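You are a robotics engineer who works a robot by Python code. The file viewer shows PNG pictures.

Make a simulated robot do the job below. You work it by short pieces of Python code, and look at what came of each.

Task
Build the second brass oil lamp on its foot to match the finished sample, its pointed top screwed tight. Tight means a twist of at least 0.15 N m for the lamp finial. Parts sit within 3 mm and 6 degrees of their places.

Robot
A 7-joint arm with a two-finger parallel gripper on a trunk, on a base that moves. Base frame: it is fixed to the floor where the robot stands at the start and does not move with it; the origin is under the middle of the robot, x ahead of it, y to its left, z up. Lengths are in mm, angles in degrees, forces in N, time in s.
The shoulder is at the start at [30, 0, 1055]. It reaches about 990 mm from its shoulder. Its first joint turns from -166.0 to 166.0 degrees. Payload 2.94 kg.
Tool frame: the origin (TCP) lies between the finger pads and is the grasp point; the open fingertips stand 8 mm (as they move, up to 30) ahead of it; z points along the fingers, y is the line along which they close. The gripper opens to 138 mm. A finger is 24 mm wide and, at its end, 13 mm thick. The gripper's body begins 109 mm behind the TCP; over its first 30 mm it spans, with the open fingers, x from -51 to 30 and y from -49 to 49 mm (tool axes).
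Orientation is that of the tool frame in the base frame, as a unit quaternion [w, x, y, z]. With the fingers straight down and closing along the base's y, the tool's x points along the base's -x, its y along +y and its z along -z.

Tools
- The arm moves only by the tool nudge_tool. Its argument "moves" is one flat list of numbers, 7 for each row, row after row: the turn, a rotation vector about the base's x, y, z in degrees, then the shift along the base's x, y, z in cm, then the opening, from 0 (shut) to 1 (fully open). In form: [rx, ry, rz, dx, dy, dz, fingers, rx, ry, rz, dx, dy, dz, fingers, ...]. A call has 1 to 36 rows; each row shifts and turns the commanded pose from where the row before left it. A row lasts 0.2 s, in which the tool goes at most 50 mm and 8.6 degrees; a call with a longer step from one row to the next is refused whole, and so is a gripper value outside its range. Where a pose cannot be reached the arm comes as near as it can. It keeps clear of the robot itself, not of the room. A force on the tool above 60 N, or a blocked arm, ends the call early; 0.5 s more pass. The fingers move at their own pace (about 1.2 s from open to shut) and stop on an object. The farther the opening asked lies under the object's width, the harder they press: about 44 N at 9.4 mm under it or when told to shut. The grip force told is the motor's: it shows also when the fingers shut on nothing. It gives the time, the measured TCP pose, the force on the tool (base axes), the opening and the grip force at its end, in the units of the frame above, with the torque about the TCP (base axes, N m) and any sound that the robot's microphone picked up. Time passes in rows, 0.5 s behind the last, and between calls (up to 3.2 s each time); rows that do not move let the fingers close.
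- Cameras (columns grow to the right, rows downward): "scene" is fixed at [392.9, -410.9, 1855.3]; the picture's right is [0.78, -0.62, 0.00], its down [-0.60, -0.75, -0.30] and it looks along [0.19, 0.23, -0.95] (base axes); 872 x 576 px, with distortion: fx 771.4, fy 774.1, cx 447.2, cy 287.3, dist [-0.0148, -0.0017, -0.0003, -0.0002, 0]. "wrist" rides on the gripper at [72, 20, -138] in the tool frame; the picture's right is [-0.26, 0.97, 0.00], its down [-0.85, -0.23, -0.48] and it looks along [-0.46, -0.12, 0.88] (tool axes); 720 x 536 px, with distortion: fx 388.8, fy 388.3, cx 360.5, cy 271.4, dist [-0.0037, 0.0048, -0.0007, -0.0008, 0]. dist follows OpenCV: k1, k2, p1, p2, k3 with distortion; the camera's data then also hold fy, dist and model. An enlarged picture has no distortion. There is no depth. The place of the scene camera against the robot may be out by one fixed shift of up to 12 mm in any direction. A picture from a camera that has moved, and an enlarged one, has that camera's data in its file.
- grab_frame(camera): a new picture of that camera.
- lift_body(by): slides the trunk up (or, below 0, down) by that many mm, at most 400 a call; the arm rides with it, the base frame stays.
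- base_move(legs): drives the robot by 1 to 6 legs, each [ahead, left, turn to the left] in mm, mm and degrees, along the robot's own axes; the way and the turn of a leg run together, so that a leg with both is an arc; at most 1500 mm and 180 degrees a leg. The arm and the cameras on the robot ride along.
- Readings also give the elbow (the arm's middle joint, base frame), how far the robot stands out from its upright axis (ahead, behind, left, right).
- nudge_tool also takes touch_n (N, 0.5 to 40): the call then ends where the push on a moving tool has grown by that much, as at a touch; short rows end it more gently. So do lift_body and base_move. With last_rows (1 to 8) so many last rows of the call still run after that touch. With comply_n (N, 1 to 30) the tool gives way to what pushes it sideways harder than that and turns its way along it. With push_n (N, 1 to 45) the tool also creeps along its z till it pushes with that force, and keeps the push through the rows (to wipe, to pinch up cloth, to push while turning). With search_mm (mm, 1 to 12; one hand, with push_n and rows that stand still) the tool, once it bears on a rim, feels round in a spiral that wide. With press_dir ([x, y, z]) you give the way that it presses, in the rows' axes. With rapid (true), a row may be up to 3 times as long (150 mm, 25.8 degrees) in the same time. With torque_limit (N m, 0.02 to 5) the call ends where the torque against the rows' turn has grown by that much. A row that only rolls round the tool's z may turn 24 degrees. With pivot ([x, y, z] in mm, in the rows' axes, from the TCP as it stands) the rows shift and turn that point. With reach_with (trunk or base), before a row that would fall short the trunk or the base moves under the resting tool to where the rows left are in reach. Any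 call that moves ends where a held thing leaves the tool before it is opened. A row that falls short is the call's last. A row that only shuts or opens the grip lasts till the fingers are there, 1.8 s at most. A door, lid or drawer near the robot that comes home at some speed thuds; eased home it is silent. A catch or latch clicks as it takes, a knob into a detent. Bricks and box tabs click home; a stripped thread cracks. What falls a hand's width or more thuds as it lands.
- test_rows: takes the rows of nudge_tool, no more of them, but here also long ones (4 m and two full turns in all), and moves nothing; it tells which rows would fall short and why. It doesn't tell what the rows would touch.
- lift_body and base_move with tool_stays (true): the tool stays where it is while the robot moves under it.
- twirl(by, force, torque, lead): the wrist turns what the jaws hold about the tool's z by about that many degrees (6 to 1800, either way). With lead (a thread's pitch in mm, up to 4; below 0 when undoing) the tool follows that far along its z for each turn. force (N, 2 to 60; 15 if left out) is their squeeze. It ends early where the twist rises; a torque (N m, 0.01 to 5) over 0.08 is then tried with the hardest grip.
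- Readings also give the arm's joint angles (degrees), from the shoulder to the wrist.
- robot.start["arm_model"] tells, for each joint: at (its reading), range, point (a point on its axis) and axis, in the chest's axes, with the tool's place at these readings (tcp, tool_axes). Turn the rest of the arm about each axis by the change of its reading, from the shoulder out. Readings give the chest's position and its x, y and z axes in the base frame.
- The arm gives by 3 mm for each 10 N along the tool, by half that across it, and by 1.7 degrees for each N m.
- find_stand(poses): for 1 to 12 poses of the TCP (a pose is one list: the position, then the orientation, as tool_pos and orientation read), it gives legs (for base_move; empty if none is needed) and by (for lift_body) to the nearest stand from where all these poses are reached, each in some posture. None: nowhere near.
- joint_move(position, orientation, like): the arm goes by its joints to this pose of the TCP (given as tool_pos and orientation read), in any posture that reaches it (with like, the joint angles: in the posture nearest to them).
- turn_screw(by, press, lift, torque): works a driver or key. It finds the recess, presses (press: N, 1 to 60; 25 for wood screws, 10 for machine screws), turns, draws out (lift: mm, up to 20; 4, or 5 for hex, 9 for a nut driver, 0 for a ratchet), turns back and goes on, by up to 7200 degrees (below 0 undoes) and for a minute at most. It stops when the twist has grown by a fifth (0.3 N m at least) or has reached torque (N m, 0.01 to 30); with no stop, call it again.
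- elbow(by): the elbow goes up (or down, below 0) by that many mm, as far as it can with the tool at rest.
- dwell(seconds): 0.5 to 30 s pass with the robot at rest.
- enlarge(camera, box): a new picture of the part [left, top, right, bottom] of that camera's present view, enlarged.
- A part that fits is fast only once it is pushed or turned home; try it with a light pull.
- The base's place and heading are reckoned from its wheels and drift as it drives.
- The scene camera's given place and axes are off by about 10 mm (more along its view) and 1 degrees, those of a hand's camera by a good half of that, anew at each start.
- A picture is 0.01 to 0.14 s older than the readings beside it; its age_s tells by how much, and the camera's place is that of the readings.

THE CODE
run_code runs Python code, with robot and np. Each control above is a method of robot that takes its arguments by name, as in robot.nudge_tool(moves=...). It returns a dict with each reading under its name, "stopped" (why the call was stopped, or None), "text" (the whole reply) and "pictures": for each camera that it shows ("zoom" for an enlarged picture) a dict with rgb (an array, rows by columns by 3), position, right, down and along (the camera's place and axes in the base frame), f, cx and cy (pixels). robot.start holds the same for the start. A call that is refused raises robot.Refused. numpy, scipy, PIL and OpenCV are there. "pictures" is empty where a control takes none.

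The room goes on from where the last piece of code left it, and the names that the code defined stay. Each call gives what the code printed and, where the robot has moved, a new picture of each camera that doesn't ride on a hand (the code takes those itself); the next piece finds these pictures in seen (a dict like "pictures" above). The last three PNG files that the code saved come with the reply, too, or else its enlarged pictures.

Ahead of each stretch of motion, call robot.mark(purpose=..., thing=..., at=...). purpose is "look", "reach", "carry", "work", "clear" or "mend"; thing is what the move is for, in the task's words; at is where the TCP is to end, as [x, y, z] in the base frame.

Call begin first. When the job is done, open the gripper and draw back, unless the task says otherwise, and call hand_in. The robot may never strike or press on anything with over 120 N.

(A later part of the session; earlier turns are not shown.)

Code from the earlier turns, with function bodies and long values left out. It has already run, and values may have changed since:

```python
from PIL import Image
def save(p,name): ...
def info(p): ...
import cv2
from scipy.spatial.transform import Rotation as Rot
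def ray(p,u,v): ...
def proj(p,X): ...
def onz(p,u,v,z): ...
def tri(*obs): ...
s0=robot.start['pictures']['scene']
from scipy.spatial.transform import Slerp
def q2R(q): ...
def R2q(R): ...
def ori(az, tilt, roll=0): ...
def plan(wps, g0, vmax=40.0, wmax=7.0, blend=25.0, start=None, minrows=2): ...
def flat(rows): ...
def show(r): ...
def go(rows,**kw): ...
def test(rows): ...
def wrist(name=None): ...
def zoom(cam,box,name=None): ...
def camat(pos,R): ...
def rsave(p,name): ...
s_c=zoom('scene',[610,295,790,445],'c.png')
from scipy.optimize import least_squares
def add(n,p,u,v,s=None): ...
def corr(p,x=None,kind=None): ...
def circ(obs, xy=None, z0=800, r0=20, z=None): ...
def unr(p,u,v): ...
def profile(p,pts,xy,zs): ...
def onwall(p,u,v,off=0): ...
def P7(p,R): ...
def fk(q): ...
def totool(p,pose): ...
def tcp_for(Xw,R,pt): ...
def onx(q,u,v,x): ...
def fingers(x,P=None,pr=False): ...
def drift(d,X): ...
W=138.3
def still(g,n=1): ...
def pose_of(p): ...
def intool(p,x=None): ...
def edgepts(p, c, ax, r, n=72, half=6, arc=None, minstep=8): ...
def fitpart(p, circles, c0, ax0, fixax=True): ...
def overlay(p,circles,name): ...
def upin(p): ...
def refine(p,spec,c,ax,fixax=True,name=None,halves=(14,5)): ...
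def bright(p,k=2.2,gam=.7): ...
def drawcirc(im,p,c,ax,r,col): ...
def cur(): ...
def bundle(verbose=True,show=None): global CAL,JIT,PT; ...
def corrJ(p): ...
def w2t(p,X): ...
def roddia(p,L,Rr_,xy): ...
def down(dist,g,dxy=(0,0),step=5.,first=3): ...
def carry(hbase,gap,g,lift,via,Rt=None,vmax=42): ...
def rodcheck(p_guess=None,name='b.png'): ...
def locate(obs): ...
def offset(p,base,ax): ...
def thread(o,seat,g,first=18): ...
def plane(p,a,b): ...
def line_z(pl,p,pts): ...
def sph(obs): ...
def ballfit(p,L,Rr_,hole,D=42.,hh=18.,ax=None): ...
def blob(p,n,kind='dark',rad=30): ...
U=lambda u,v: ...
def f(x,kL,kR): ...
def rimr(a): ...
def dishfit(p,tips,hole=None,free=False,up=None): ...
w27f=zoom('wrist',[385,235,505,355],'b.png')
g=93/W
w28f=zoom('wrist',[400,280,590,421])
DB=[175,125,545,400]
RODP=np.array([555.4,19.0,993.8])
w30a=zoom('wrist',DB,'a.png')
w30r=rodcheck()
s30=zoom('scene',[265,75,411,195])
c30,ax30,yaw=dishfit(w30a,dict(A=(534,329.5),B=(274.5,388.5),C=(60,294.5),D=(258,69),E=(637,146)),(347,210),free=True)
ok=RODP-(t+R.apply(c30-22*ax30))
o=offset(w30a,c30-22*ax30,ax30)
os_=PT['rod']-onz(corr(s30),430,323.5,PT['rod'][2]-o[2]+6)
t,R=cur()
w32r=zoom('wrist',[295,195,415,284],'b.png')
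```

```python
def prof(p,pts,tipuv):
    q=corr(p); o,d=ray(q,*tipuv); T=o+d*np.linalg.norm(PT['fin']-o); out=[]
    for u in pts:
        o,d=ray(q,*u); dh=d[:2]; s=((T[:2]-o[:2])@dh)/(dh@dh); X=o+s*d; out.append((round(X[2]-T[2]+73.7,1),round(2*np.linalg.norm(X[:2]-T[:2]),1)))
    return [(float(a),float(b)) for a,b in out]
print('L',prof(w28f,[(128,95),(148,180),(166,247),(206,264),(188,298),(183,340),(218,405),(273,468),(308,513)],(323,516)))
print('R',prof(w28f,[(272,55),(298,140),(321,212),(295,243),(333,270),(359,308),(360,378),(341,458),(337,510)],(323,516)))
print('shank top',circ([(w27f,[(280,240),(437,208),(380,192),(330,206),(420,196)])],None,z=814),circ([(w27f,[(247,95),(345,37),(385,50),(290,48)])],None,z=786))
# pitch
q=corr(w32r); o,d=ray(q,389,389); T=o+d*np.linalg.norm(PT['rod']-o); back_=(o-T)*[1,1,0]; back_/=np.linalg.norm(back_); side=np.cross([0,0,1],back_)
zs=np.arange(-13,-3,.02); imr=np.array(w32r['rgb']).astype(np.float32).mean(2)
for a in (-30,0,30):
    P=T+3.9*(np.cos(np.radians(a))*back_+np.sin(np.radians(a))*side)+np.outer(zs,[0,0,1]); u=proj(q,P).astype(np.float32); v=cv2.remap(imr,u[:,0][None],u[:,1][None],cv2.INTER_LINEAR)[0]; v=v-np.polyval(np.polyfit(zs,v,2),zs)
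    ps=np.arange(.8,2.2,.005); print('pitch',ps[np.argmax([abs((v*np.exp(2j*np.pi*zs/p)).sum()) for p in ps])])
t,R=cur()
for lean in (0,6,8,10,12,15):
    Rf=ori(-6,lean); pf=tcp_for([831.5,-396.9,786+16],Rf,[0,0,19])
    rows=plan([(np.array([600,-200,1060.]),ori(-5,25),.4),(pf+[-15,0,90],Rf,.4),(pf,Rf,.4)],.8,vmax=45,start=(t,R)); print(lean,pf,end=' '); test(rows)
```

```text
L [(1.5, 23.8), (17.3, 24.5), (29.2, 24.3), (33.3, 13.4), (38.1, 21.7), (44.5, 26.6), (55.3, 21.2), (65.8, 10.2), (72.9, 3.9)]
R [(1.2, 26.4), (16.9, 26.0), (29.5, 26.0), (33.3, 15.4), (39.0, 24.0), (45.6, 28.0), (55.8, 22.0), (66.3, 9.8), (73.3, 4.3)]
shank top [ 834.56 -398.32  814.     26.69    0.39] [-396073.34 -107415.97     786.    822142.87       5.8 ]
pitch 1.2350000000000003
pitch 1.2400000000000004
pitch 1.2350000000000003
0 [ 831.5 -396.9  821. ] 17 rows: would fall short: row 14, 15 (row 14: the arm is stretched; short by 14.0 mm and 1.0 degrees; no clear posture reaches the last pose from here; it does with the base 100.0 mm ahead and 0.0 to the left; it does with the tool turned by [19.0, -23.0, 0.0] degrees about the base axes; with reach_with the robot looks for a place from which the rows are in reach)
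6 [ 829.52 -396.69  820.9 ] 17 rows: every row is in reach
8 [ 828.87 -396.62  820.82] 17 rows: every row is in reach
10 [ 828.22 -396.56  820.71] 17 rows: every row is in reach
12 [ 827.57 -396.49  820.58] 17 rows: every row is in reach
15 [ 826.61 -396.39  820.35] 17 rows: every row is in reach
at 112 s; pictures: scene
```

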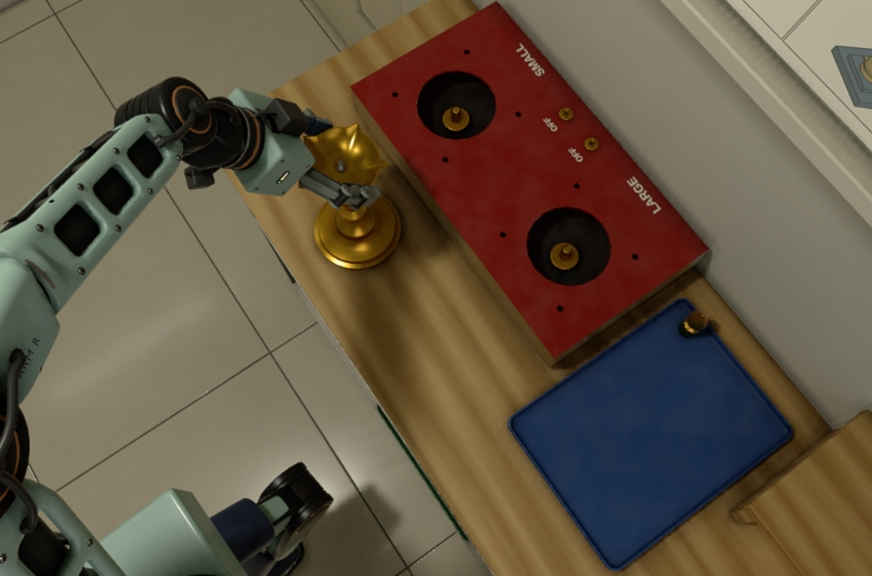

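```python
sc0=corr(s0); print('stove side',onz(sc0,553,359,857),onz(sc0,710,249,857),'tray back rim',onz(corr(s_c),470,110,795.5),'tray left rim',onz(corr(s_c),300,50,795.5))
Rf=ori(-6,7,-90); FX=np.array([831.8,-397.0]); go_=46/W
pf=tcp_for([*FX,786+28],Rf,[0,0,14.5]); phF=pf+Rf.apply([0,0,-72]); print(pf,phF,Rf.as_matrix())
t,R=cur(); back=t+R.apply([0,0,-65]); mid=Slerp([0,1],Rot.concatenate([R,Rf]))
rows=plan([(back,R,118/W),(np.array([600,-120,1065.]),mid(.3),95/W),(np.array([790,-375,965.]),mid(.95),go_),(phF,Rf,go_)],118/W,vmax=42,wmax=7.5,blend=30,start=(t,R)); test(rows)
test(np.vstack([rows,plan([(pf,Rf,go_)],go_,start=(phF,Rf))]))
robot.mark(purpose='clear',thing='lamp dish',at=[float(x) for x in back])
r=go(still(118/W))
robot.mark(purpose='reach',thing='lamp finial',at=[float(x) for x in pf])
r=go(rows); print(r['elbow'])
w33=wrist('w.png'); u=proj(corr(w33),[*FX,825])[0]; w33a=zoom('wrist',[u[0]-80,u[1]-60,u[0]+80,u[1]+59]); Image.fromarray(bright(w33a,1.6)).save('a.png')
```

```text
stove side [ 634.75 -317.1   857.  ] [ 905.55 -334.54  857.  ] tray back rim [ 857.58 -410.21  795.5 ] tray left rim [ 824.35 -354.58  795.5 ]
[ 830.04 -396.82  828.39] [ 821.32 -395.9   899.86] [[-0.1  -0.99  0.12]
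 [-0.99  0.1  -0.01]
 [-0.   -0.12 -0.99]]
18 rows: every row is in reach
22 rows: every row is in reach
{'stopped': None, 'clock': 112.8, 'tool_pos': [555.6, 16.8, 1002.4], 'orientation': [0.284, 0.037, 0.958, -0.012], 'ft_force': [-0.1, 0.2, -0.6], 'torque': [-0.02, 0.02, -0.02], 'width': 117.9, 'finger_force': 0.0, 'joint angles': [-71.6, 21.5, -28.3, 102.1, -24.4, 40.0, 67.6], 'trunk travel left (down, up)': [-276.0, 178.0]}
{'stopped': None, 'clock': 117.0, 'tool_pos': [819.8, -396.8, 899.2], 'orientation': [0.042, -0.668, 0.742, -0.045], 'ft_force': [-0.6, 0.6, -0.9], 'torque': [0.02, 0.0, 0.02], 'width': 45.7, 'finger_force': 0.1, 'joint angles': [2.6, 64.2, -12.0, 33.8, 11.4, 75.6, -93.2], 'trunk travel left (down, up)': [-276.0, 178.0]}
[437.8, -343.8, 1179.1]
at 117 s; pictures: scene, w.png, a.png
```

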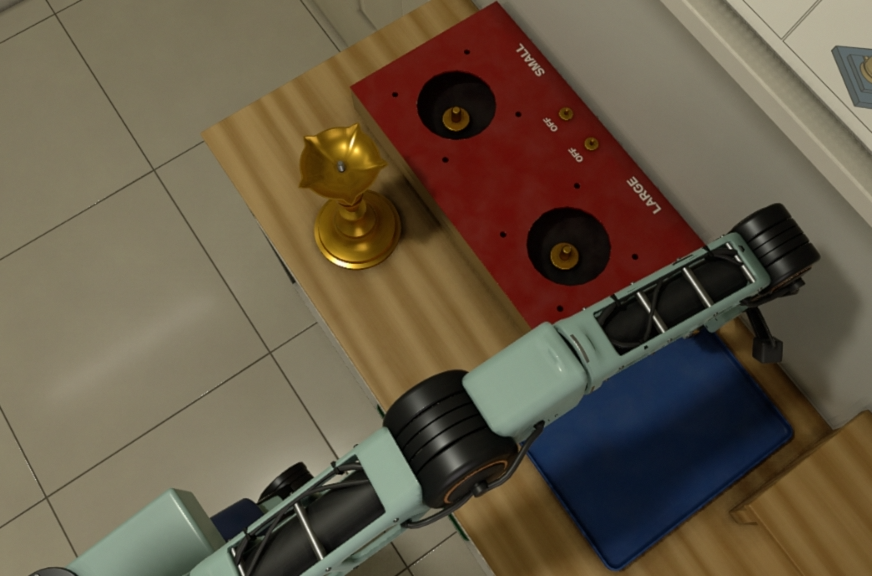

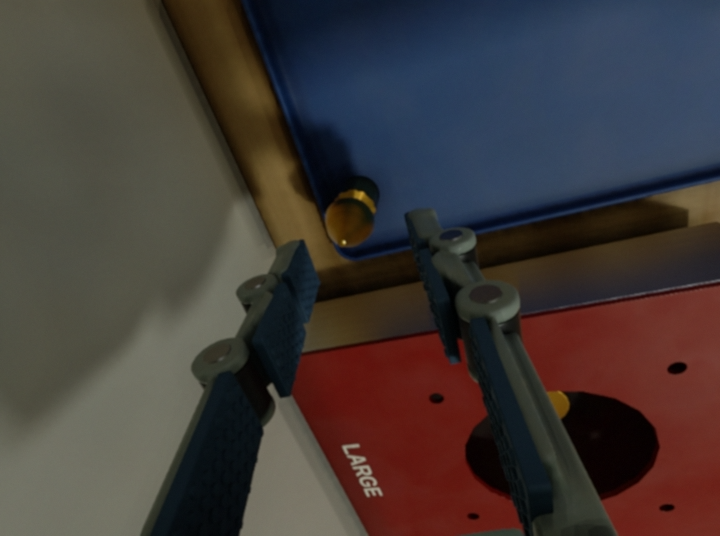

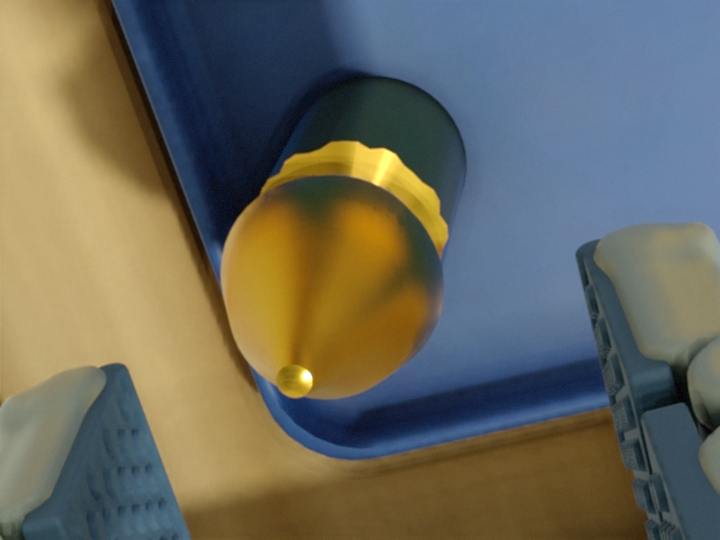

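```python
def spot(p,u,v,rad=12):
    im=np.array(p['rgb']).astype(float)[:,:,0]; x0,y0=int(u)-rad,int(v)-rad; s=im[y0:y0+2*rad+1,x0:x0+2*rad+1]; bg=np.median(np.r_[s[0],s[-1],s[:,0],s[:,-1]]); m=np.clip((bg*.85-s)/(bg*.2),0,1)
    yy,xx=np.mgrid[:s.shape[0],:s.shape[1]]; return x0+(m*xx).sum()/m.sum(),y0+(m*yy).sum()/m.sum()
L=[(n,w33,*spot(w33,u,v,14)) for n,u,v in (('h1',677,368),('h4',436,398),('h3',473,516),('h2',667,508))]; print([l[2:] for l in L])
locate([('fin',w33a,294.5,381.5)]+L)
tipT,M=w2t(w33a,PT['fin']); up=M@[0,0,1.]; print('tip',tipT,'up',up)
def finfit(p,tip,c0,ax0,free=False,rb=13.0,arc=(-75,75),name='a.png',extra=None,halves=(14,5)):
    q=intool(p); c,ax=c0,ax0
    for half in halves:
        pts=edgepts(p,c,ax,rb,arc=arc,half=half,n=50,minstep=4); D=np.array([ray(q,*u)[1] for u in pts]); o=q['position']
        def un(x): return x[:3],Rot.from_rotvec(np.radians([x[3],x[4],0])).apply(ax0)
        def f(x):
            c,ax=un(x); X=o+D*(((c-o)@ax)/(D@ax))[:,None]
            return np.r_[(np.linalg.norm(X-c,axis=1)-rb)/.25,(proj(q,c+73.7*ax)[0]-tip)/1.,x[3:]/(3 if free else .05),extra(c,ax) if extra else []]
        s=least_squares(f,np.r_[c,0,0],loss='soft_l1'); c,ax=un(s.x)
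    im=bright(p,1.5)
    for u in pts: cv2.circle(im,(int(round(u[0])),int(round(u[1]))),1,(255,0,0),-1)
    drawcirc(im,p,c+29*ax,ax,13,(0,255,0)); drawcirc(im,p,c+45*ax,ax,14,(0,255,255)); Image.fromarray(im).save(name)
    return c,ax
cb_,ax_=finfit(w33a,(294.5,381.5),tipT-73.7*up,up); print('base by landmarks',tipT-73.7*up,'by outline',cb_,ax_)
```

```text
[(np.float64(676.7219785040579), np.float64(367.8009431892959)), (np.float64(436.04471405135246), np.float64(397.9990843538972)), (np.float64(472.8641792125072), np.float64(515.8753618992472)), (np.float64(666.5272942762194), np.float64(507.3062675745393))]
jit [ 2.37  0.55  0.54 -0.21  0.09 -0.07] res [-0.57 -1.46 -1.13  0.69  2.21  1.08  1.54  0.42 -0.89 -0.26]
tip [ 0.59 -9.71 41.22] up [-0.01 -0.12 -0.99]
base by landmarks [  0.99  -0.67 114.37] by outline [  1.02  -0.67 113.94] [-0.01 -0.12 -0.99]
at 117 s; pictures: a.png
```

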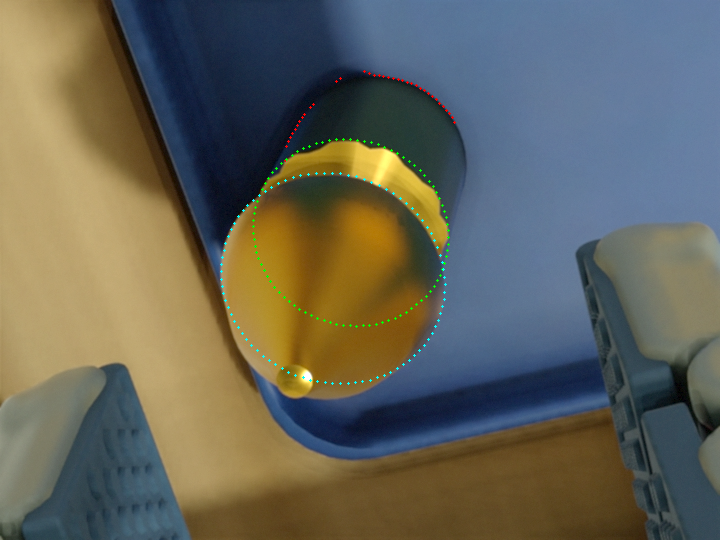

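```python
t,R=cur(); d=R.apply(np.array([1.0,-0.67,114.2])-[0,0,42.])
rows=plan([(t+d,R,46/W)],46/W,vmax=18,start=(t,R))
r=go(rows)
FB=[290,170,430,310]
w34a=zoom('wrist',[270,170,450,320]); Image.fromarray(bright(w34a,1.6)).save('a.png')
print(proj(intool(w34a),np.array([0,0,42.])+73.7*ax_))
```

```text
{'stopped': None, 'clock': 118.8, 'tool_pos': [831.6, -398.2, 827.5], 'orientation': [0.042, -0.668, 0.742, -0.044], 'ft_force': [-0.2, 0.2, 0.6], 'torque': [-0.01, 0.0, -0.01], 'width': 45.6, 'finger_force': 0.0, 'joint angles': [3.0, 71.4, -11.1, 31.3, 11.3, 70.8, -92.9], 'trunk travel left (down, up)': [-276.0, 178.0]}
[[264.13 584.74]]
at 119 s; pictures: scene, a.png
```

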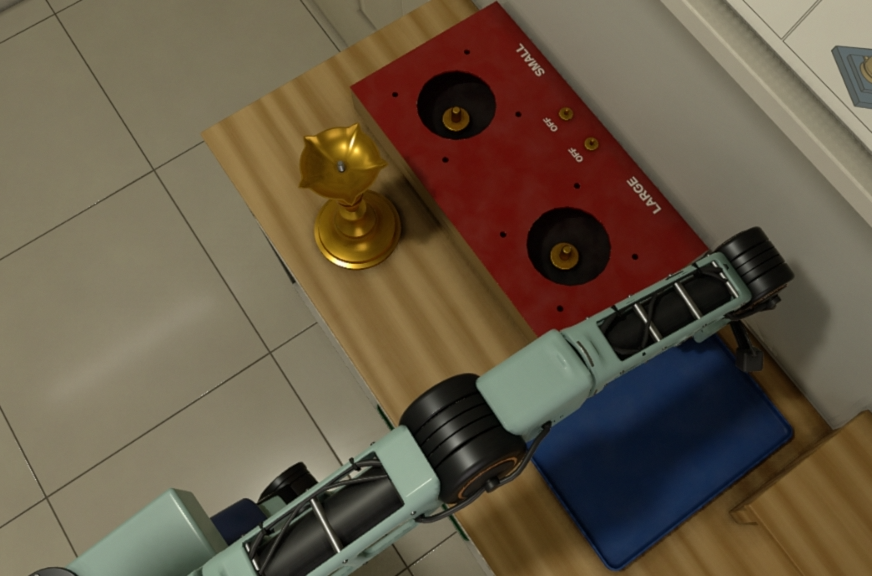

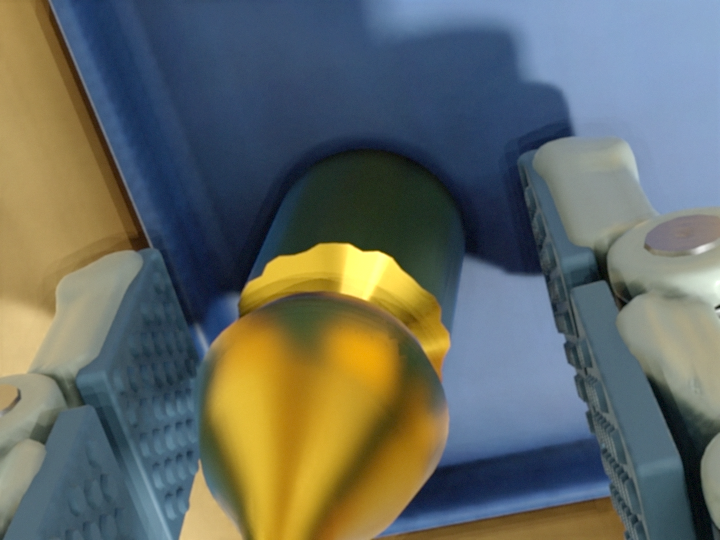

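```python
FB=[260,195,460,344]
w34=wrist('w.png'); w34b=zoom('wrist',FB); Image.fromarray(bright(w34b,1.5)).save('a.png')
print(proj(intool(w34b),np.array([0,0,42.])+73.7*ax_)); print([ (n,proj(corr(w34),PT[n])[0]) for n in ('h1','h2','h3','h4')])
```

```text
[[263.85 496.52]]
[('h1', array([835.84, 507.67])), ('h2', array([779.8 , 656.56])), ('h3', array([512.42, 643.63])), ('h4', array([474.06, 521.62]))]
at 119 s; pictures: w.png, a.png
```

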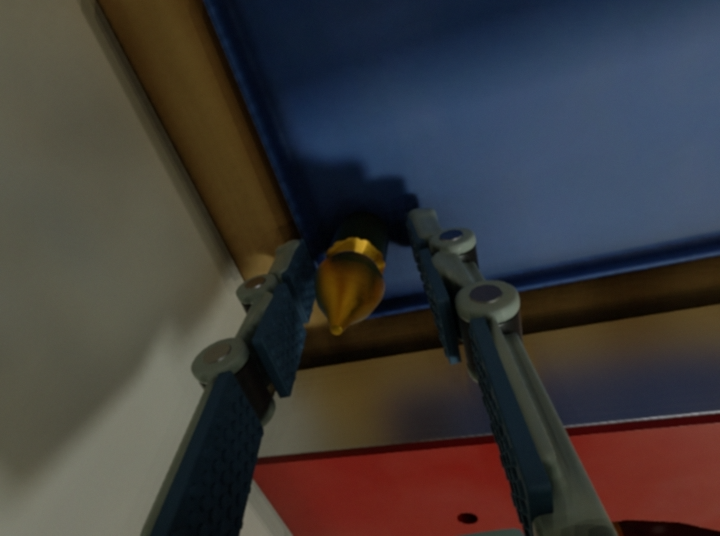

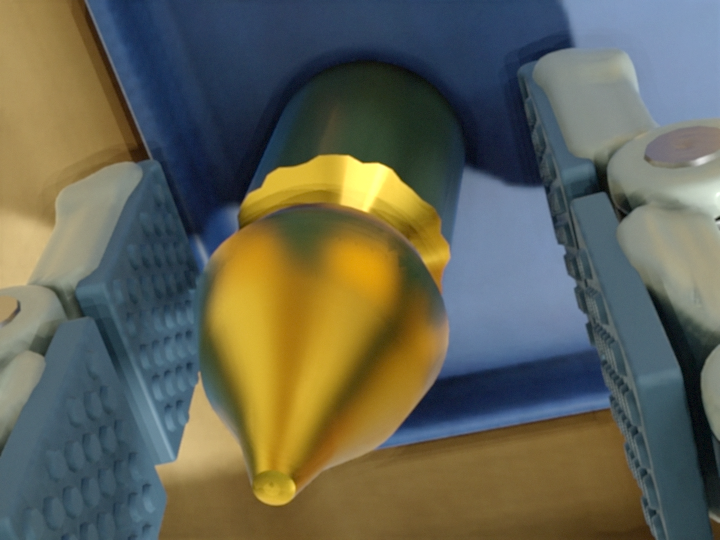

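```python
t,R=cur(); d=R.apply([0.5,1.1,0]); g=19/W
rows=np.array([[0,0,0,*(d/10),42/W],[0,0,0,0,0,.002,38/W],[0,0,0,0,0,.002,34/W],[0,0,0,0,0,.02,30/W],[0,0,0,0,0,.04,26/W],[0,0,0,0,0,.04,g],[0,0,0,0,0,0,g]])
r=go(rows)
robot.mark(purpose='carry',thing='lamp finial',at=[555.,19.,1036.])
r=go(np.array([[0,0,0,-.03*z/.2,0,z,g] for z in (.2,.4,.6)]))
w35b=zoom('wrist',FB); Image.fromarray(bright(w35b,1.5)).save('a.png'); print(proj(intool(w35b),[0,0,42.5-73.7]))
```

```text
{'stopped': None, 'clock': 121.6, 'tool_pos': [831.1, -397.4, 829.9], 'orientation': [0.043, -0.668, 0.741, -0.047], 'ft_force': [-0.4, -1.0, 0.2], 'torque': [0.02, 0.0, 0.03], 'width': 26.4, 'finger_force': 25.5, 'joint angles': [2.8, 70.2, -11.1, 33.3, 11.2, 69.8, -93.0], 'trunk travel left (down, up)': [-276.0, 178.0]}
{'stopped': None, 'clock': 122.7, 'tool_pos': [826.7, -397.4, 841.3], 'orientation': [0.043, -0.668, 0.741, -0.046], 'ft_force': [-0.3, -0.3, -2.0], 'torque': [0.01, 0.01, 0.01], 'width': 26.4, 'finger_force': 25.7, 'joint angles': [2.8, 69.0, -11.1, 33.7, 11.0, 70.6, -93.0], 'trunk travel left (down, up)': [-276.0, 178.0]}
[[357.   472.59]]
at 123 s; pictures: scene, a.png
```

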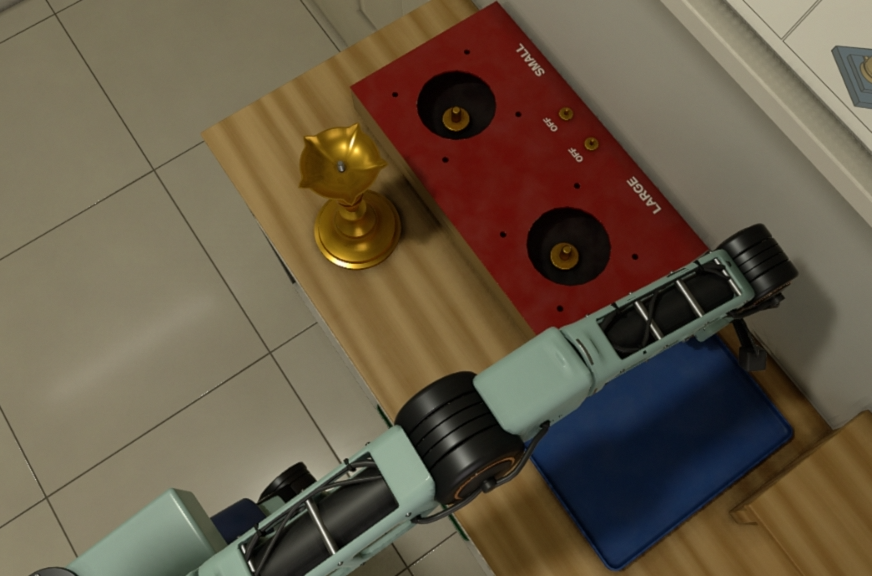

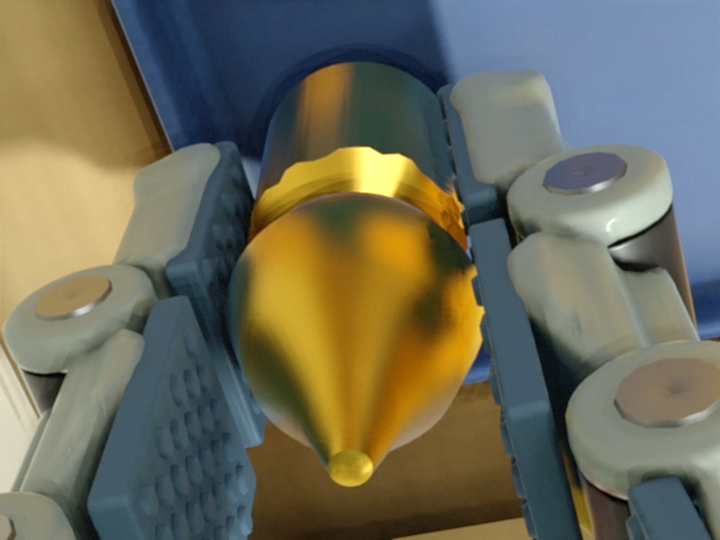

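```python
c35,ax35=finfit(w35b,(350.5,468),np.array([0.3,0,42.5]),np.array([0,0,-1.]),free=True,arc=(-60,60),extra=lambda c,ax:[(c[2]-42.7)/.7],name='c.png',halves=(10,4)); print(c35,ax35*57.3)
Rt=ori(125,0)
t,R=cur(); pH=tcp_for(RODP+[0,0,36],Rt,c35); mid=Slerp([0,1],Rot.concatenate([R,Rt]))
rows=plan([(t+[-25,0,55],R,g),(np.array([735,-350,990.]),mid(.2),g),(np.array([590,-110,1080.]),mid(.9),g),(pH,Rt,g)],g,vmax=40,blend=35,start=(t,R)); print(pH); test(rows)
r=go(rows); print(r['text'])
w36=wrist('w.png'); w36b=zoom('wrist',[260,150,460,299]); Image.fromarray(bright(w36b,1.3)).save('a.png'); s36=zoom('scene',[275,100,421,196],'b.png')
```

```text
[ 0.86  0.01 42.6 ] [ -0.22  -0.36 -57.3 ]
[ 554.92   19.71 1072.4 ]
18 rows: every row is in reach
{'stopped': None, 'clock': 127.5, 'tool_pos': [554.9, 19.7, 1071.4], 'orientation': [-0.001, 0.886, -0.463, 0.001], 'ft_force': [1.2, -0.2, -1.9], 'torque': [0.0, -0.02, 0.03], 'width': 26.4, 'finger_force': 25.5, 'joint angles': [-36.8, 31.7, 0.0, 63.9, 0.1, 84.2, -87.9], 'trunk travel left (down, up)': [-276.0, 178.0]}
clock: 127.5
tool_pos: [554.9, 19.7, 1071.4]
orientation: [-0.001, 0.886, -0.463, 0.001]
ft_force: [1.2, -0.2, -1.9]
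torque: [0.0, -0.02, 0.03]
width: 26.4
finger_force: 25.5
joint angles: [-36.8, 31.7, 0.0, 63.9, 0.1, 84.2, -87.9]
elbow: [276.9, -195.4, 1345.3]
joints allow a turn about the tool's z of: [280.0, -90.0]
trunk travel left (down, up): [-276.0, 178.0]
robot x, y, heading: [69.6, -322.1, 0.1]
stands out: [543.0, 283.0, 394.0, 283.0]
chest position: [70.3, -323.6, 1056.4]
chest axes: [[1.0, 0.003, -0.0003], [-0.003, 1.0, -0.0001], [0.0003, 0.0001, 1.0]]
at 127 s; pictures: scene, w.png, a.png, b.png
```

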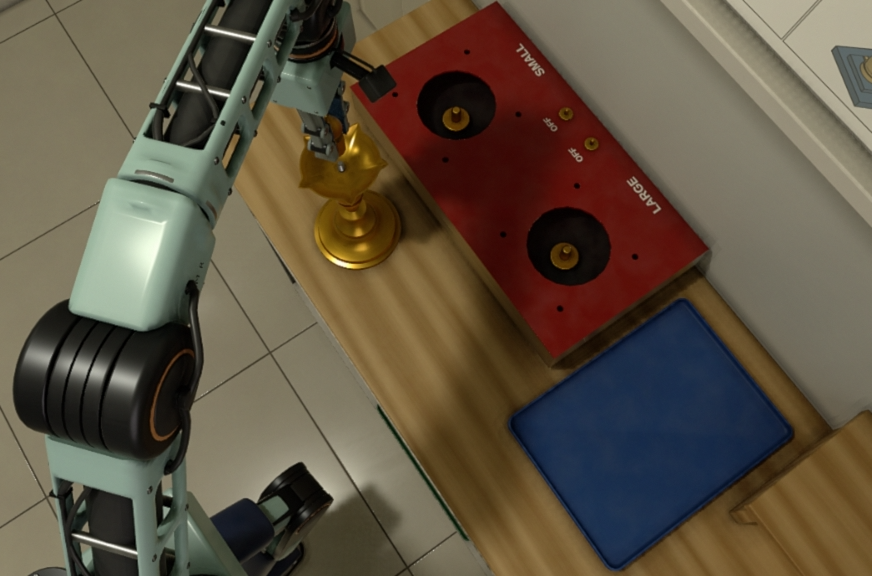

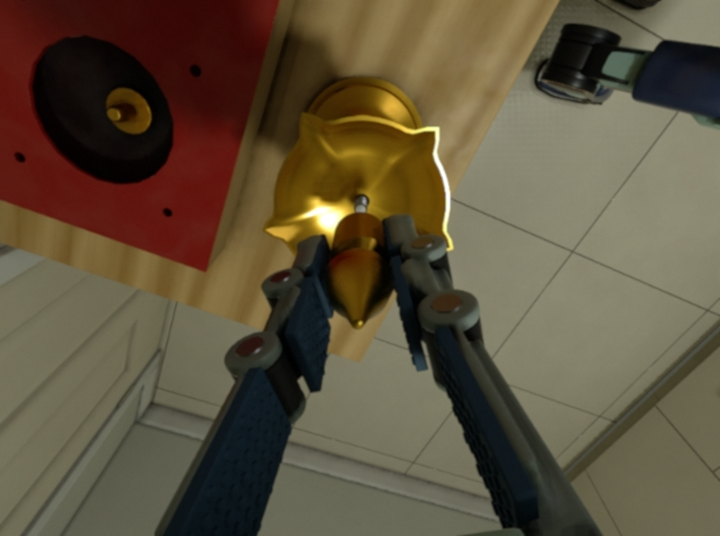

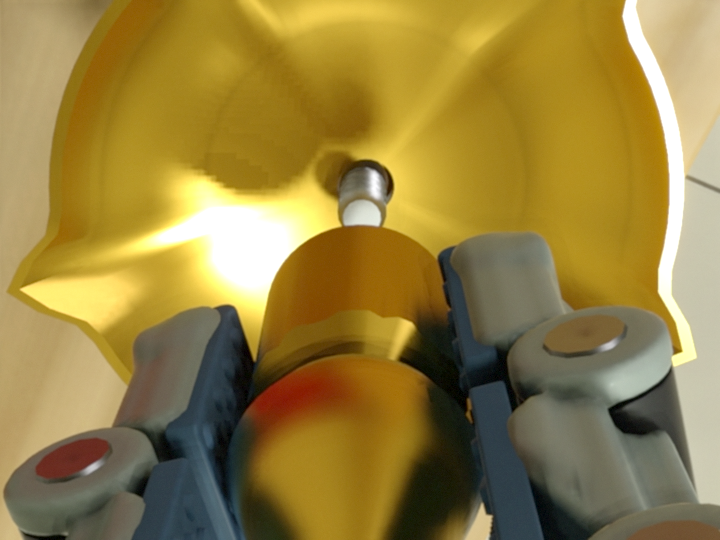

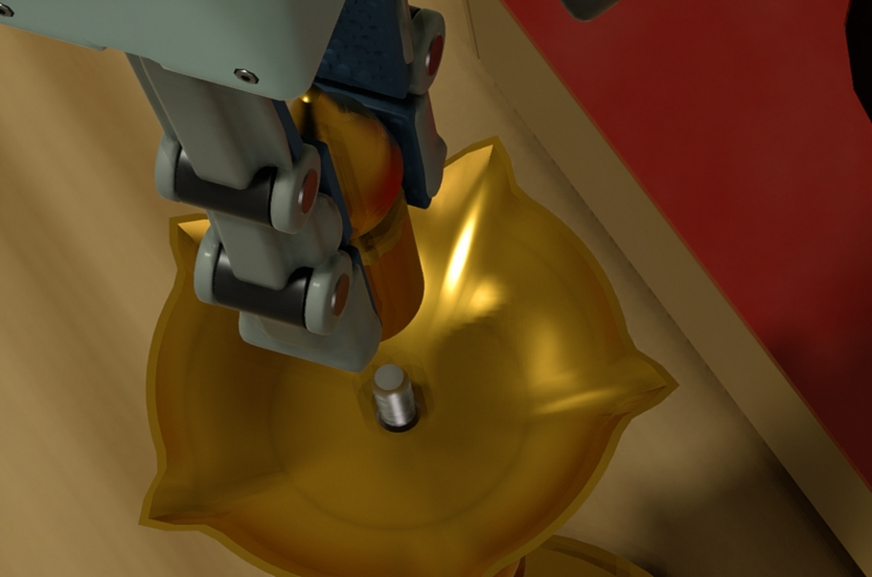

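```python
w36c=zoom('wrist',FB); w36r=zoom('wrist',[300,165,420,254],'b.png')
L=[(n,w36,*spot(w36,u,v,12)) for n,u,v in (('h5',196,70),('h6',167,212))]
locate([('rod',w36b,361.5,217.5),('jet2',w36,113.5,114)]+L)
c36,ax36=finfit(w36c,(350.5,468),c35,ax35,free=True,arc=(-65,65),extra=lambda c,ax:[(c[2]-42.7)/.7],name='a.png',halves=(8,4)); print(c36,ax36*57.3)
o=offset(w36b,c36,ax36)
print('rod by scene',onz(corr(s36),389.5,377,PT['rod'][2]),PT['rod'])
ft_=tri((corr(s36),305,97),(corrJ(w36c),350.5,468)); print('finial tip stereo',ft_, 'in tool',w2t(w36c,ft_[0])[0])
zb=ft_[0][2]-73.7
qs=corr(s36); pts=[(423.5,296),(419,313),(406,326.5),(390,337),(382,340.5)]
s=least_squares(lambda x:[np.linalg.norm(onz(qs,*u,zb)[:2]-x)-13 for u in pts],PT['rod'][:2]); print('base by scene',s.x,s.fun,'rod-base',PT['rod'][:2]-s.x)
t,R=cur(); print('by readings',RODP-(t+R.apply(c36)))
s36z=zoom('scene',[305,110,378,178],'c.png')
```

```text
jit [ 0.52  0.26  0.79 -0.26  0.08  0.02] res [-0.26 -0.57 -0.92 -1.23  1.19  1.28  0.22  0.86]
[ 0.75 -0.02 42.65] [ -0.16  -0.35 -57.3 ]
rod - base [  0.61  -1.32 -36.24] axis lean [ 0.31 -0.02]
rod by scene [555.02  18.7  993.82] [554.75  18.78 993.82]
finial tip stereo (array([ 554.32,   20.29, 1102.94]), [0.3, 0.3]) in tool [  0.25  -0.42 -30.22]
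base by scene [555.09  20.79] [-0.2   0.28 -0.01 -0.06 -0.03] rod-base [-0.34 -2.01]
by readings [ -0.    -0.09 -35.72]
at 127 s; pictures: b.png, a.png, c.png
```

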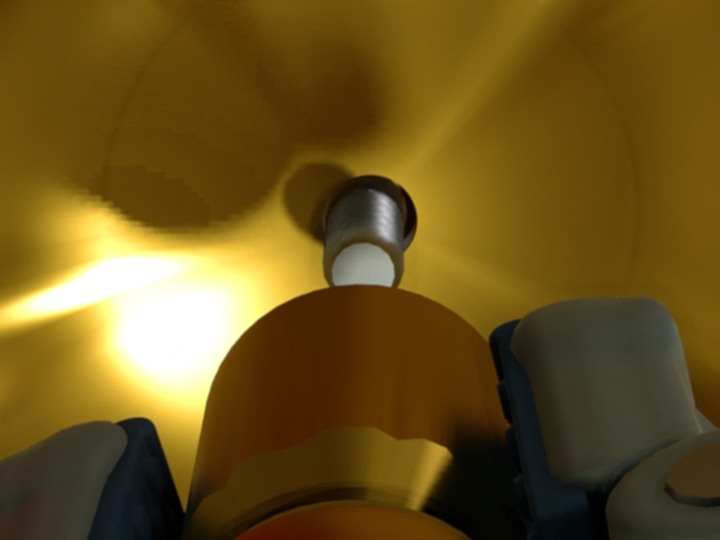

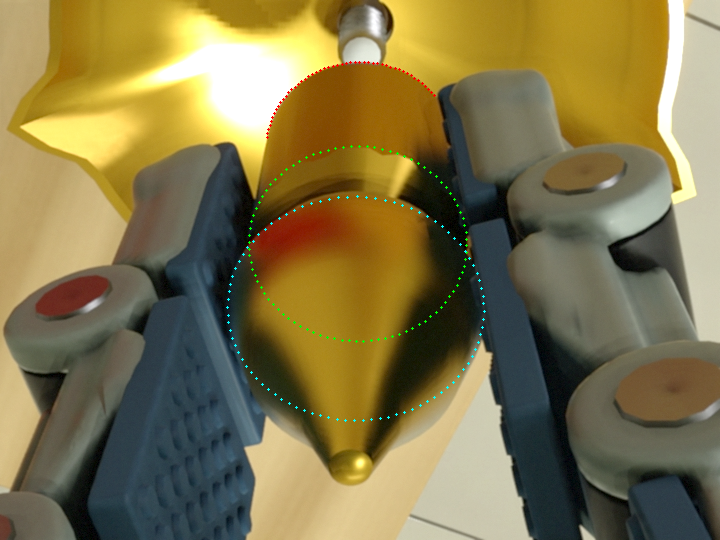

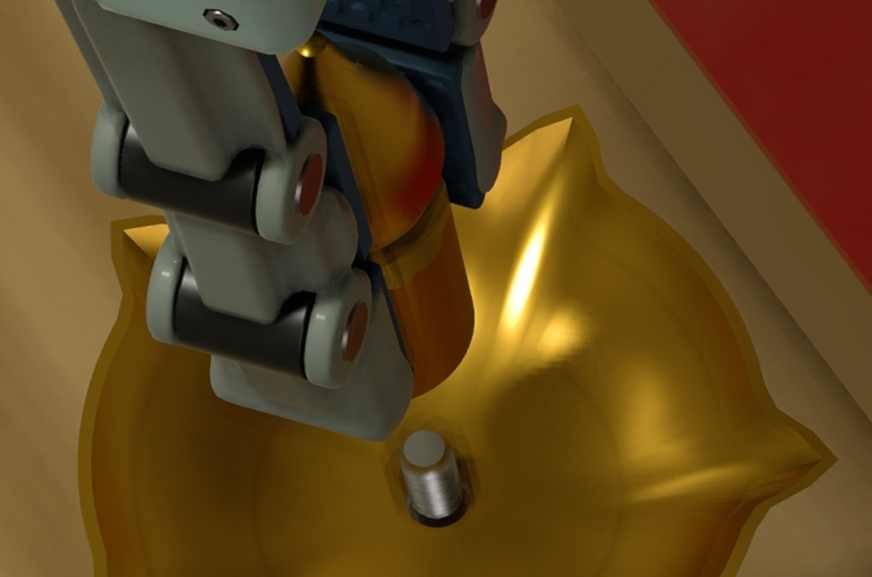

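```python
t0,R0=cur()
r=go(np.vstack([down(30,g,(0.45,-1.4),step=5),down(20,g,step=2)]),touch_n=3)
t,R=cur(); print(t,'went down',t0[2]-t[2],'base at',t+R.apply(c36))
w37c=zoom('wrist',[230,150,490,344]); Image.fromarray(bright(w37c,1.2)).save('a.png'); s37=zoom('scene',[305,120,378,188],'b.png')
```

```text
{'stopped': "stopped in row 14: the force on the tool changed by as much as was asked; the commanded pose now lies on the row's line, as far along as the tool got", 'clock': 130.7, 'tool_pos': [556.4, 17.7, 1029.8], 'orientation': [0.0, 0.886, -0.464, 0.0], 'ft_force': [1.4, 1.6, -2.8], 'torque': [0.07, -0.01, 0.0], 'width': 26.4, 'finger_force': 25.8, 'joint angles': [-36.5, 32.2, 0.3, 70.0, -0.2, 77.8, -87.8], 'trunk travel left (down, up)': [-276.0, 177.0]}
[ 555.95   18.62 1029.29] went down 42.88612834017658 base at [556.38  18.01 986.64]
at 131 s; pictures: scene, a.png, b.png
```

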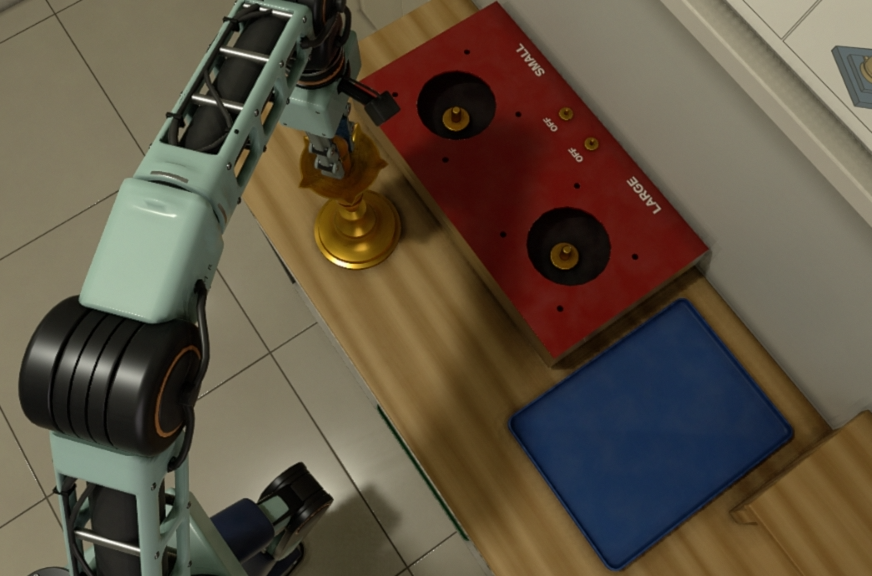

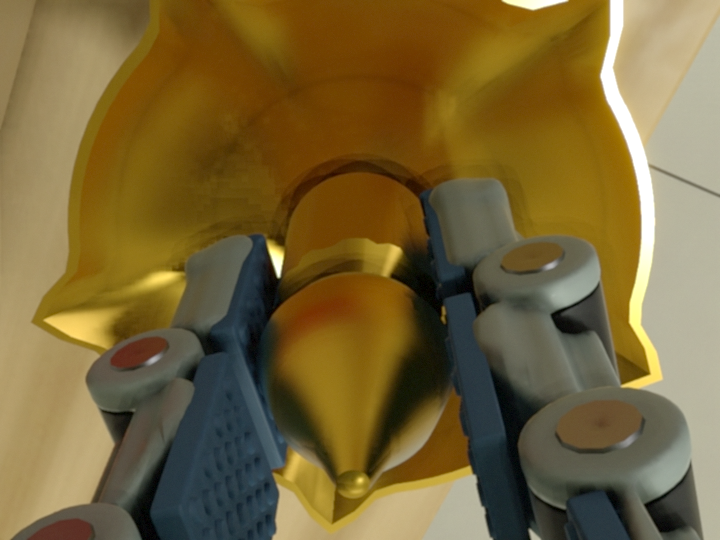

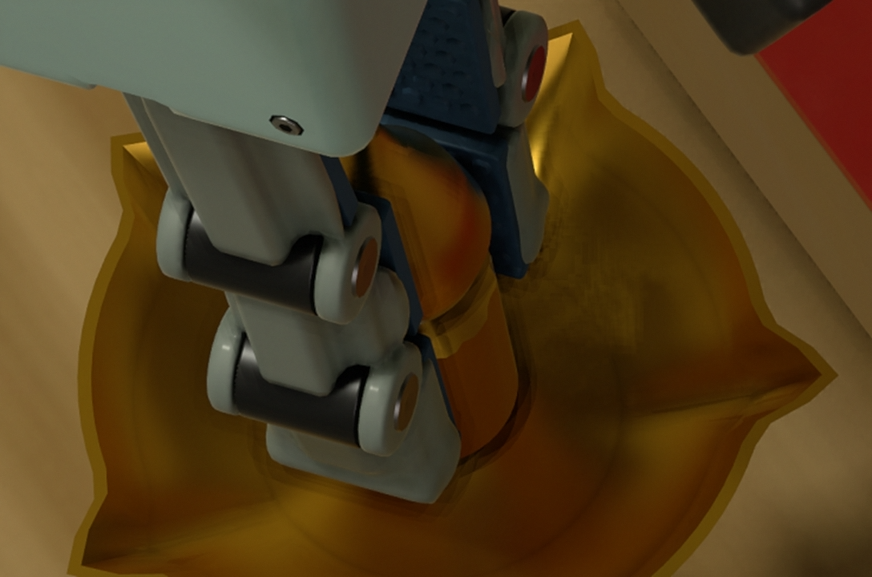

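```python
robot.mark(purpose='work',thing='lamp finial',at=[555.7,18.6,1021.6])
t,R=cur(); zt=R.apply([0,0,1.]); piv=R.apply([0.6,0,0]); print(zt,piv)
steps=[10,20]+[23]*9+[13]
rows=np.array([[*(np.array([0,0,-1.])*a),0,0,0,g] for a in steps])
t_a=t.copy()
try:
    r=go(rows,push_n=4,pivot=[float(x) for x in piv],torque_limit=0.15); print(r['text'])
except robot.Refused as e: print('refused',e)
t,R=cur(); print(t,t-t_a)
w38c=zoom('wrist',[230,150,490,344]); Image.fromarray(bright(w38c,1.2)).save('a.png'); s38=zoom('scene',[305,120,378,188],'b.png')
```

```text
[-0. -0. -1.] [ 0.34 -0.49  0.  ]
{'stopped': None, 'clock': 133.8, 'tool_pos': [556.4, 18.8, 1024.9], 'orientation': [0.0, 0.889, 0.458, 0.0], 'ft_force': [2.4, 1.5, 1.2], 'torque': [-0.04, 0.09, 0.02], 'width': 26.4, 'finger_force': 25.0, 'joint angles': [-62.0, 38.3, -43.7, 70.6, 25.7, 80.6, 146.3], 'trunk travel left (down, up)': [-276.0, 177.0]}
clock: 133.8
tool_pos: [556.4, 18.8, 1024.9]
orientation: [0.0, 0.889, 0.458, 0.0]
ft_force: [2.4, 1.5, 1.2]
torque: [-0.04, 0.09, 0.02]
width: 26.4
finger_force: 25.0
joint angles: [-62.0, 38.3, -43.7, 70.6, 25.7, 80.6, 146.3]
elbow: [232.4, -122.4, 1322.6]
joints allow a turn about the tool's z of: [30.0, -350.0]
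trunk travel left (down, up): [-276.0, 177.0]
robot x, y, heading: [69.6, -322.1, 0.1]
stands out: [569.0, 283.0, 410.0, 283.0]
chest position: [70.2, -323.6, 1056.4]
chest axes: [[1.0, 0.0029, -0.0002], [-0.0029, 1.0, -0.0002], [0.0002, 0.0002, 1.0]]
[ 555.89   18.5  1024.72] [-0.06 -0.12 -4.56]
at 134 s; pictures: scene, a.png, b.png
```

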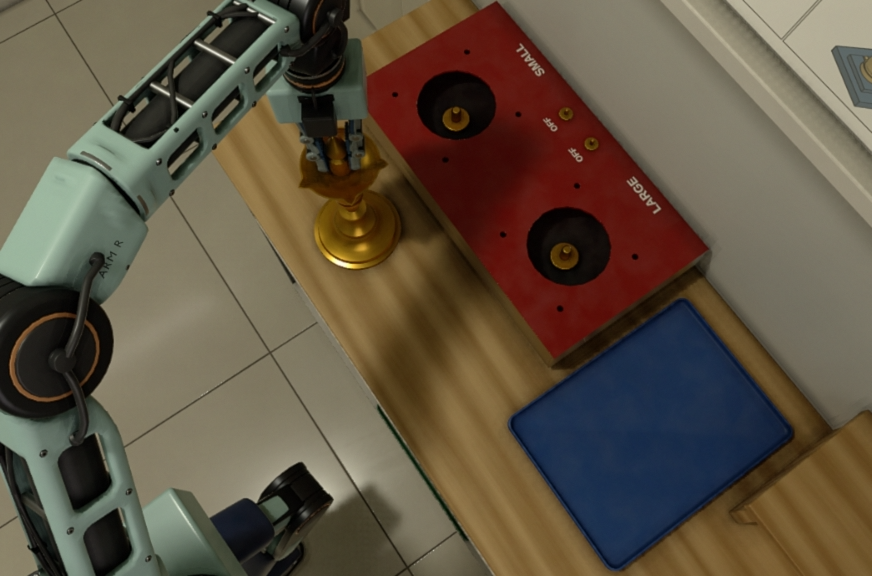

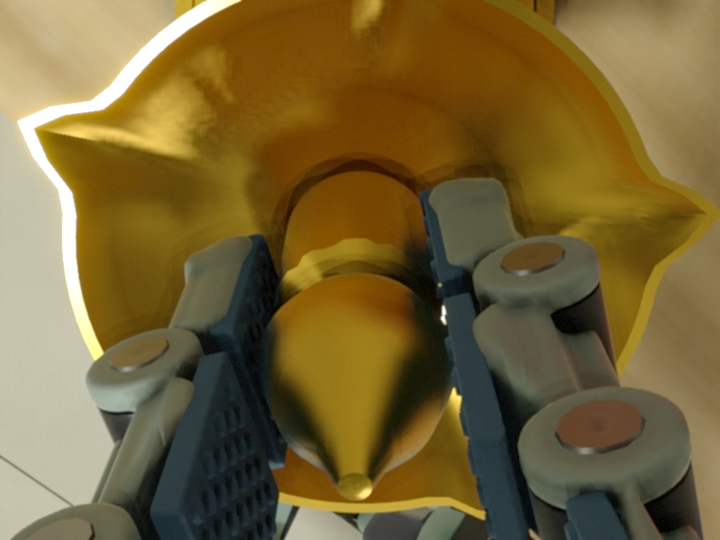

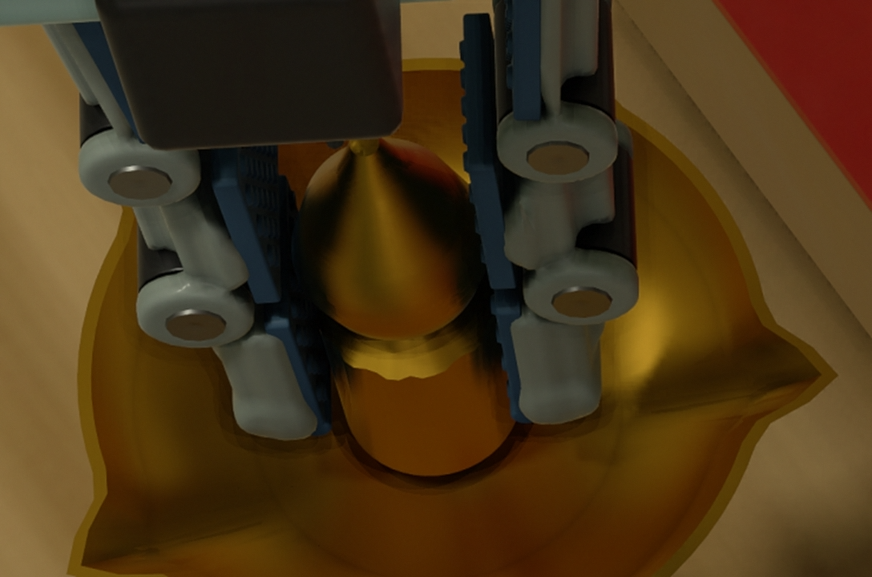

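```python
go_=35/W
steps=[12]+[23.5]*11+[12]
rows=np.array([[0,0,a,0,0,0,go_] for a in steps],float)
rows=np.vstack([[0,0,0,0,0,0,go_],[0,0,0,.06,.06,0,go_],rows])
r=go(rows); print(r['text'])
s39=zoom('scene',[305,120,378,188],'a.png')
r=show(robot.twirl(by=1300,force=22,torque=0.28,lead=1.25)); print(r['text'])
t,R=cur(); print(t)
w40c=zoom('wrist',[230,150,490,344]); Image.fromarray(bright(w40c,1.2)).save('b.png'); s40=zoom('scene',[305,120,378,188],'c.png')
```

```text
{'stopped': None, 'clock': 138.0, 'tool_pos': [556.8, 17.1, 1022.2], 'orientation': [0.001, 0.981, -0.194, 0.001], 'ft_force': [-0.9, 0.2, 0.3], 'torque': [-0.04, 0.02, -0.02], 'width': 34.3, 'finger_force': 0.1, 'joint angles': [-28.5, 32.9, 13.4, 71.0, -7.6, 76.9, -116.1], 'trunk travel left (down, up)': [-276.0, 177.0]}
clock: 138.0
tool_pos: [556.8, 17.1, 1022.2]
orientation: [0.001, 0.981, -0.194, 0.001]
ft_force: [-0.9, 0.2, 0.3]
torque: [-0.04, 0.02, -0.02]
width: 34.3
finger_force: 0.1
joint angles: [-28.5, 32.9, 13.4, 71.0, -7.6, 76.9, -116.1]
elbow: [293.6, -210.2, 1340.6]
joints allow a turn about the tool's z of: [320.0, -60.0]
trunk travel left (down, up): [-276.0, 177.0]
robot x, y, heading: [69.6, -322.1, 0.1]
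stands out: [570.0, 283.0, 396.0, 283.0]
chest position: [70.1, -323.7, 1056.8]
chest axes: [[1.0, 0.003, -0.0001], [-0.003, 1.0, 0.0], [0.0001, 0.0, 1.0]]
{'stopped': 'the twist at the wrist rose to the torque asked for', 'clock': 210.8, 'tool_pos': [556.6, 19.1, 1017.8], 'orientation': [0.004, -0.29, 0.957, 0.002], 'ft_force': [0.4, -0.3, 0.3], 'torque': [-0.01, 0.01, -0.01], 'width': 38.7, 'finger_force': 0.0, 'joint angles': [-31.2, 32.6, 8.9, 71.8, -5.0, 75.5, 6.4], 'trunk travel left (down, up)': [-277.0, 177.0]}
clock: 210.8
tool_pos: [556.6, 19.1, 1017.8]
orientation: [0.004, -0.29, 0.957, 0.002]
ft_force: [0.4, -0.3, 0.3]
mean force: [-0.11, -0.08, -0.06]
torque: [-0.01, 0.01, -0.01]
width: 38.7
finger_force: 0.0
joint angles: [-31.2, 32.6, 8.9, 71.8, -5.0, 75.5, 6.4]
elbow: [287.7, -200.7, 1341.3]
trunk travel left (down, up): [-277.0, 177.0]
robot x, y, heading: [69.6, -322.1, 0.1]
stands out: [539.0, 283.0, 397.0, 283.0]
chest position: [70.0, -323.8, 1056.8]
chest axes: [[1.0, 0.003, 0.0], [-0.003, 1.0, 0.0], [0.0, 0.0, 1.0]]
fingers rolled: 1258.0
strokes: 9
stopped: the twist at the wrist rose to the torque asked for
[ 556.71   18.88 1017.58]
at 211 s; pictures: scene, a.png, b.png, c.png
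```

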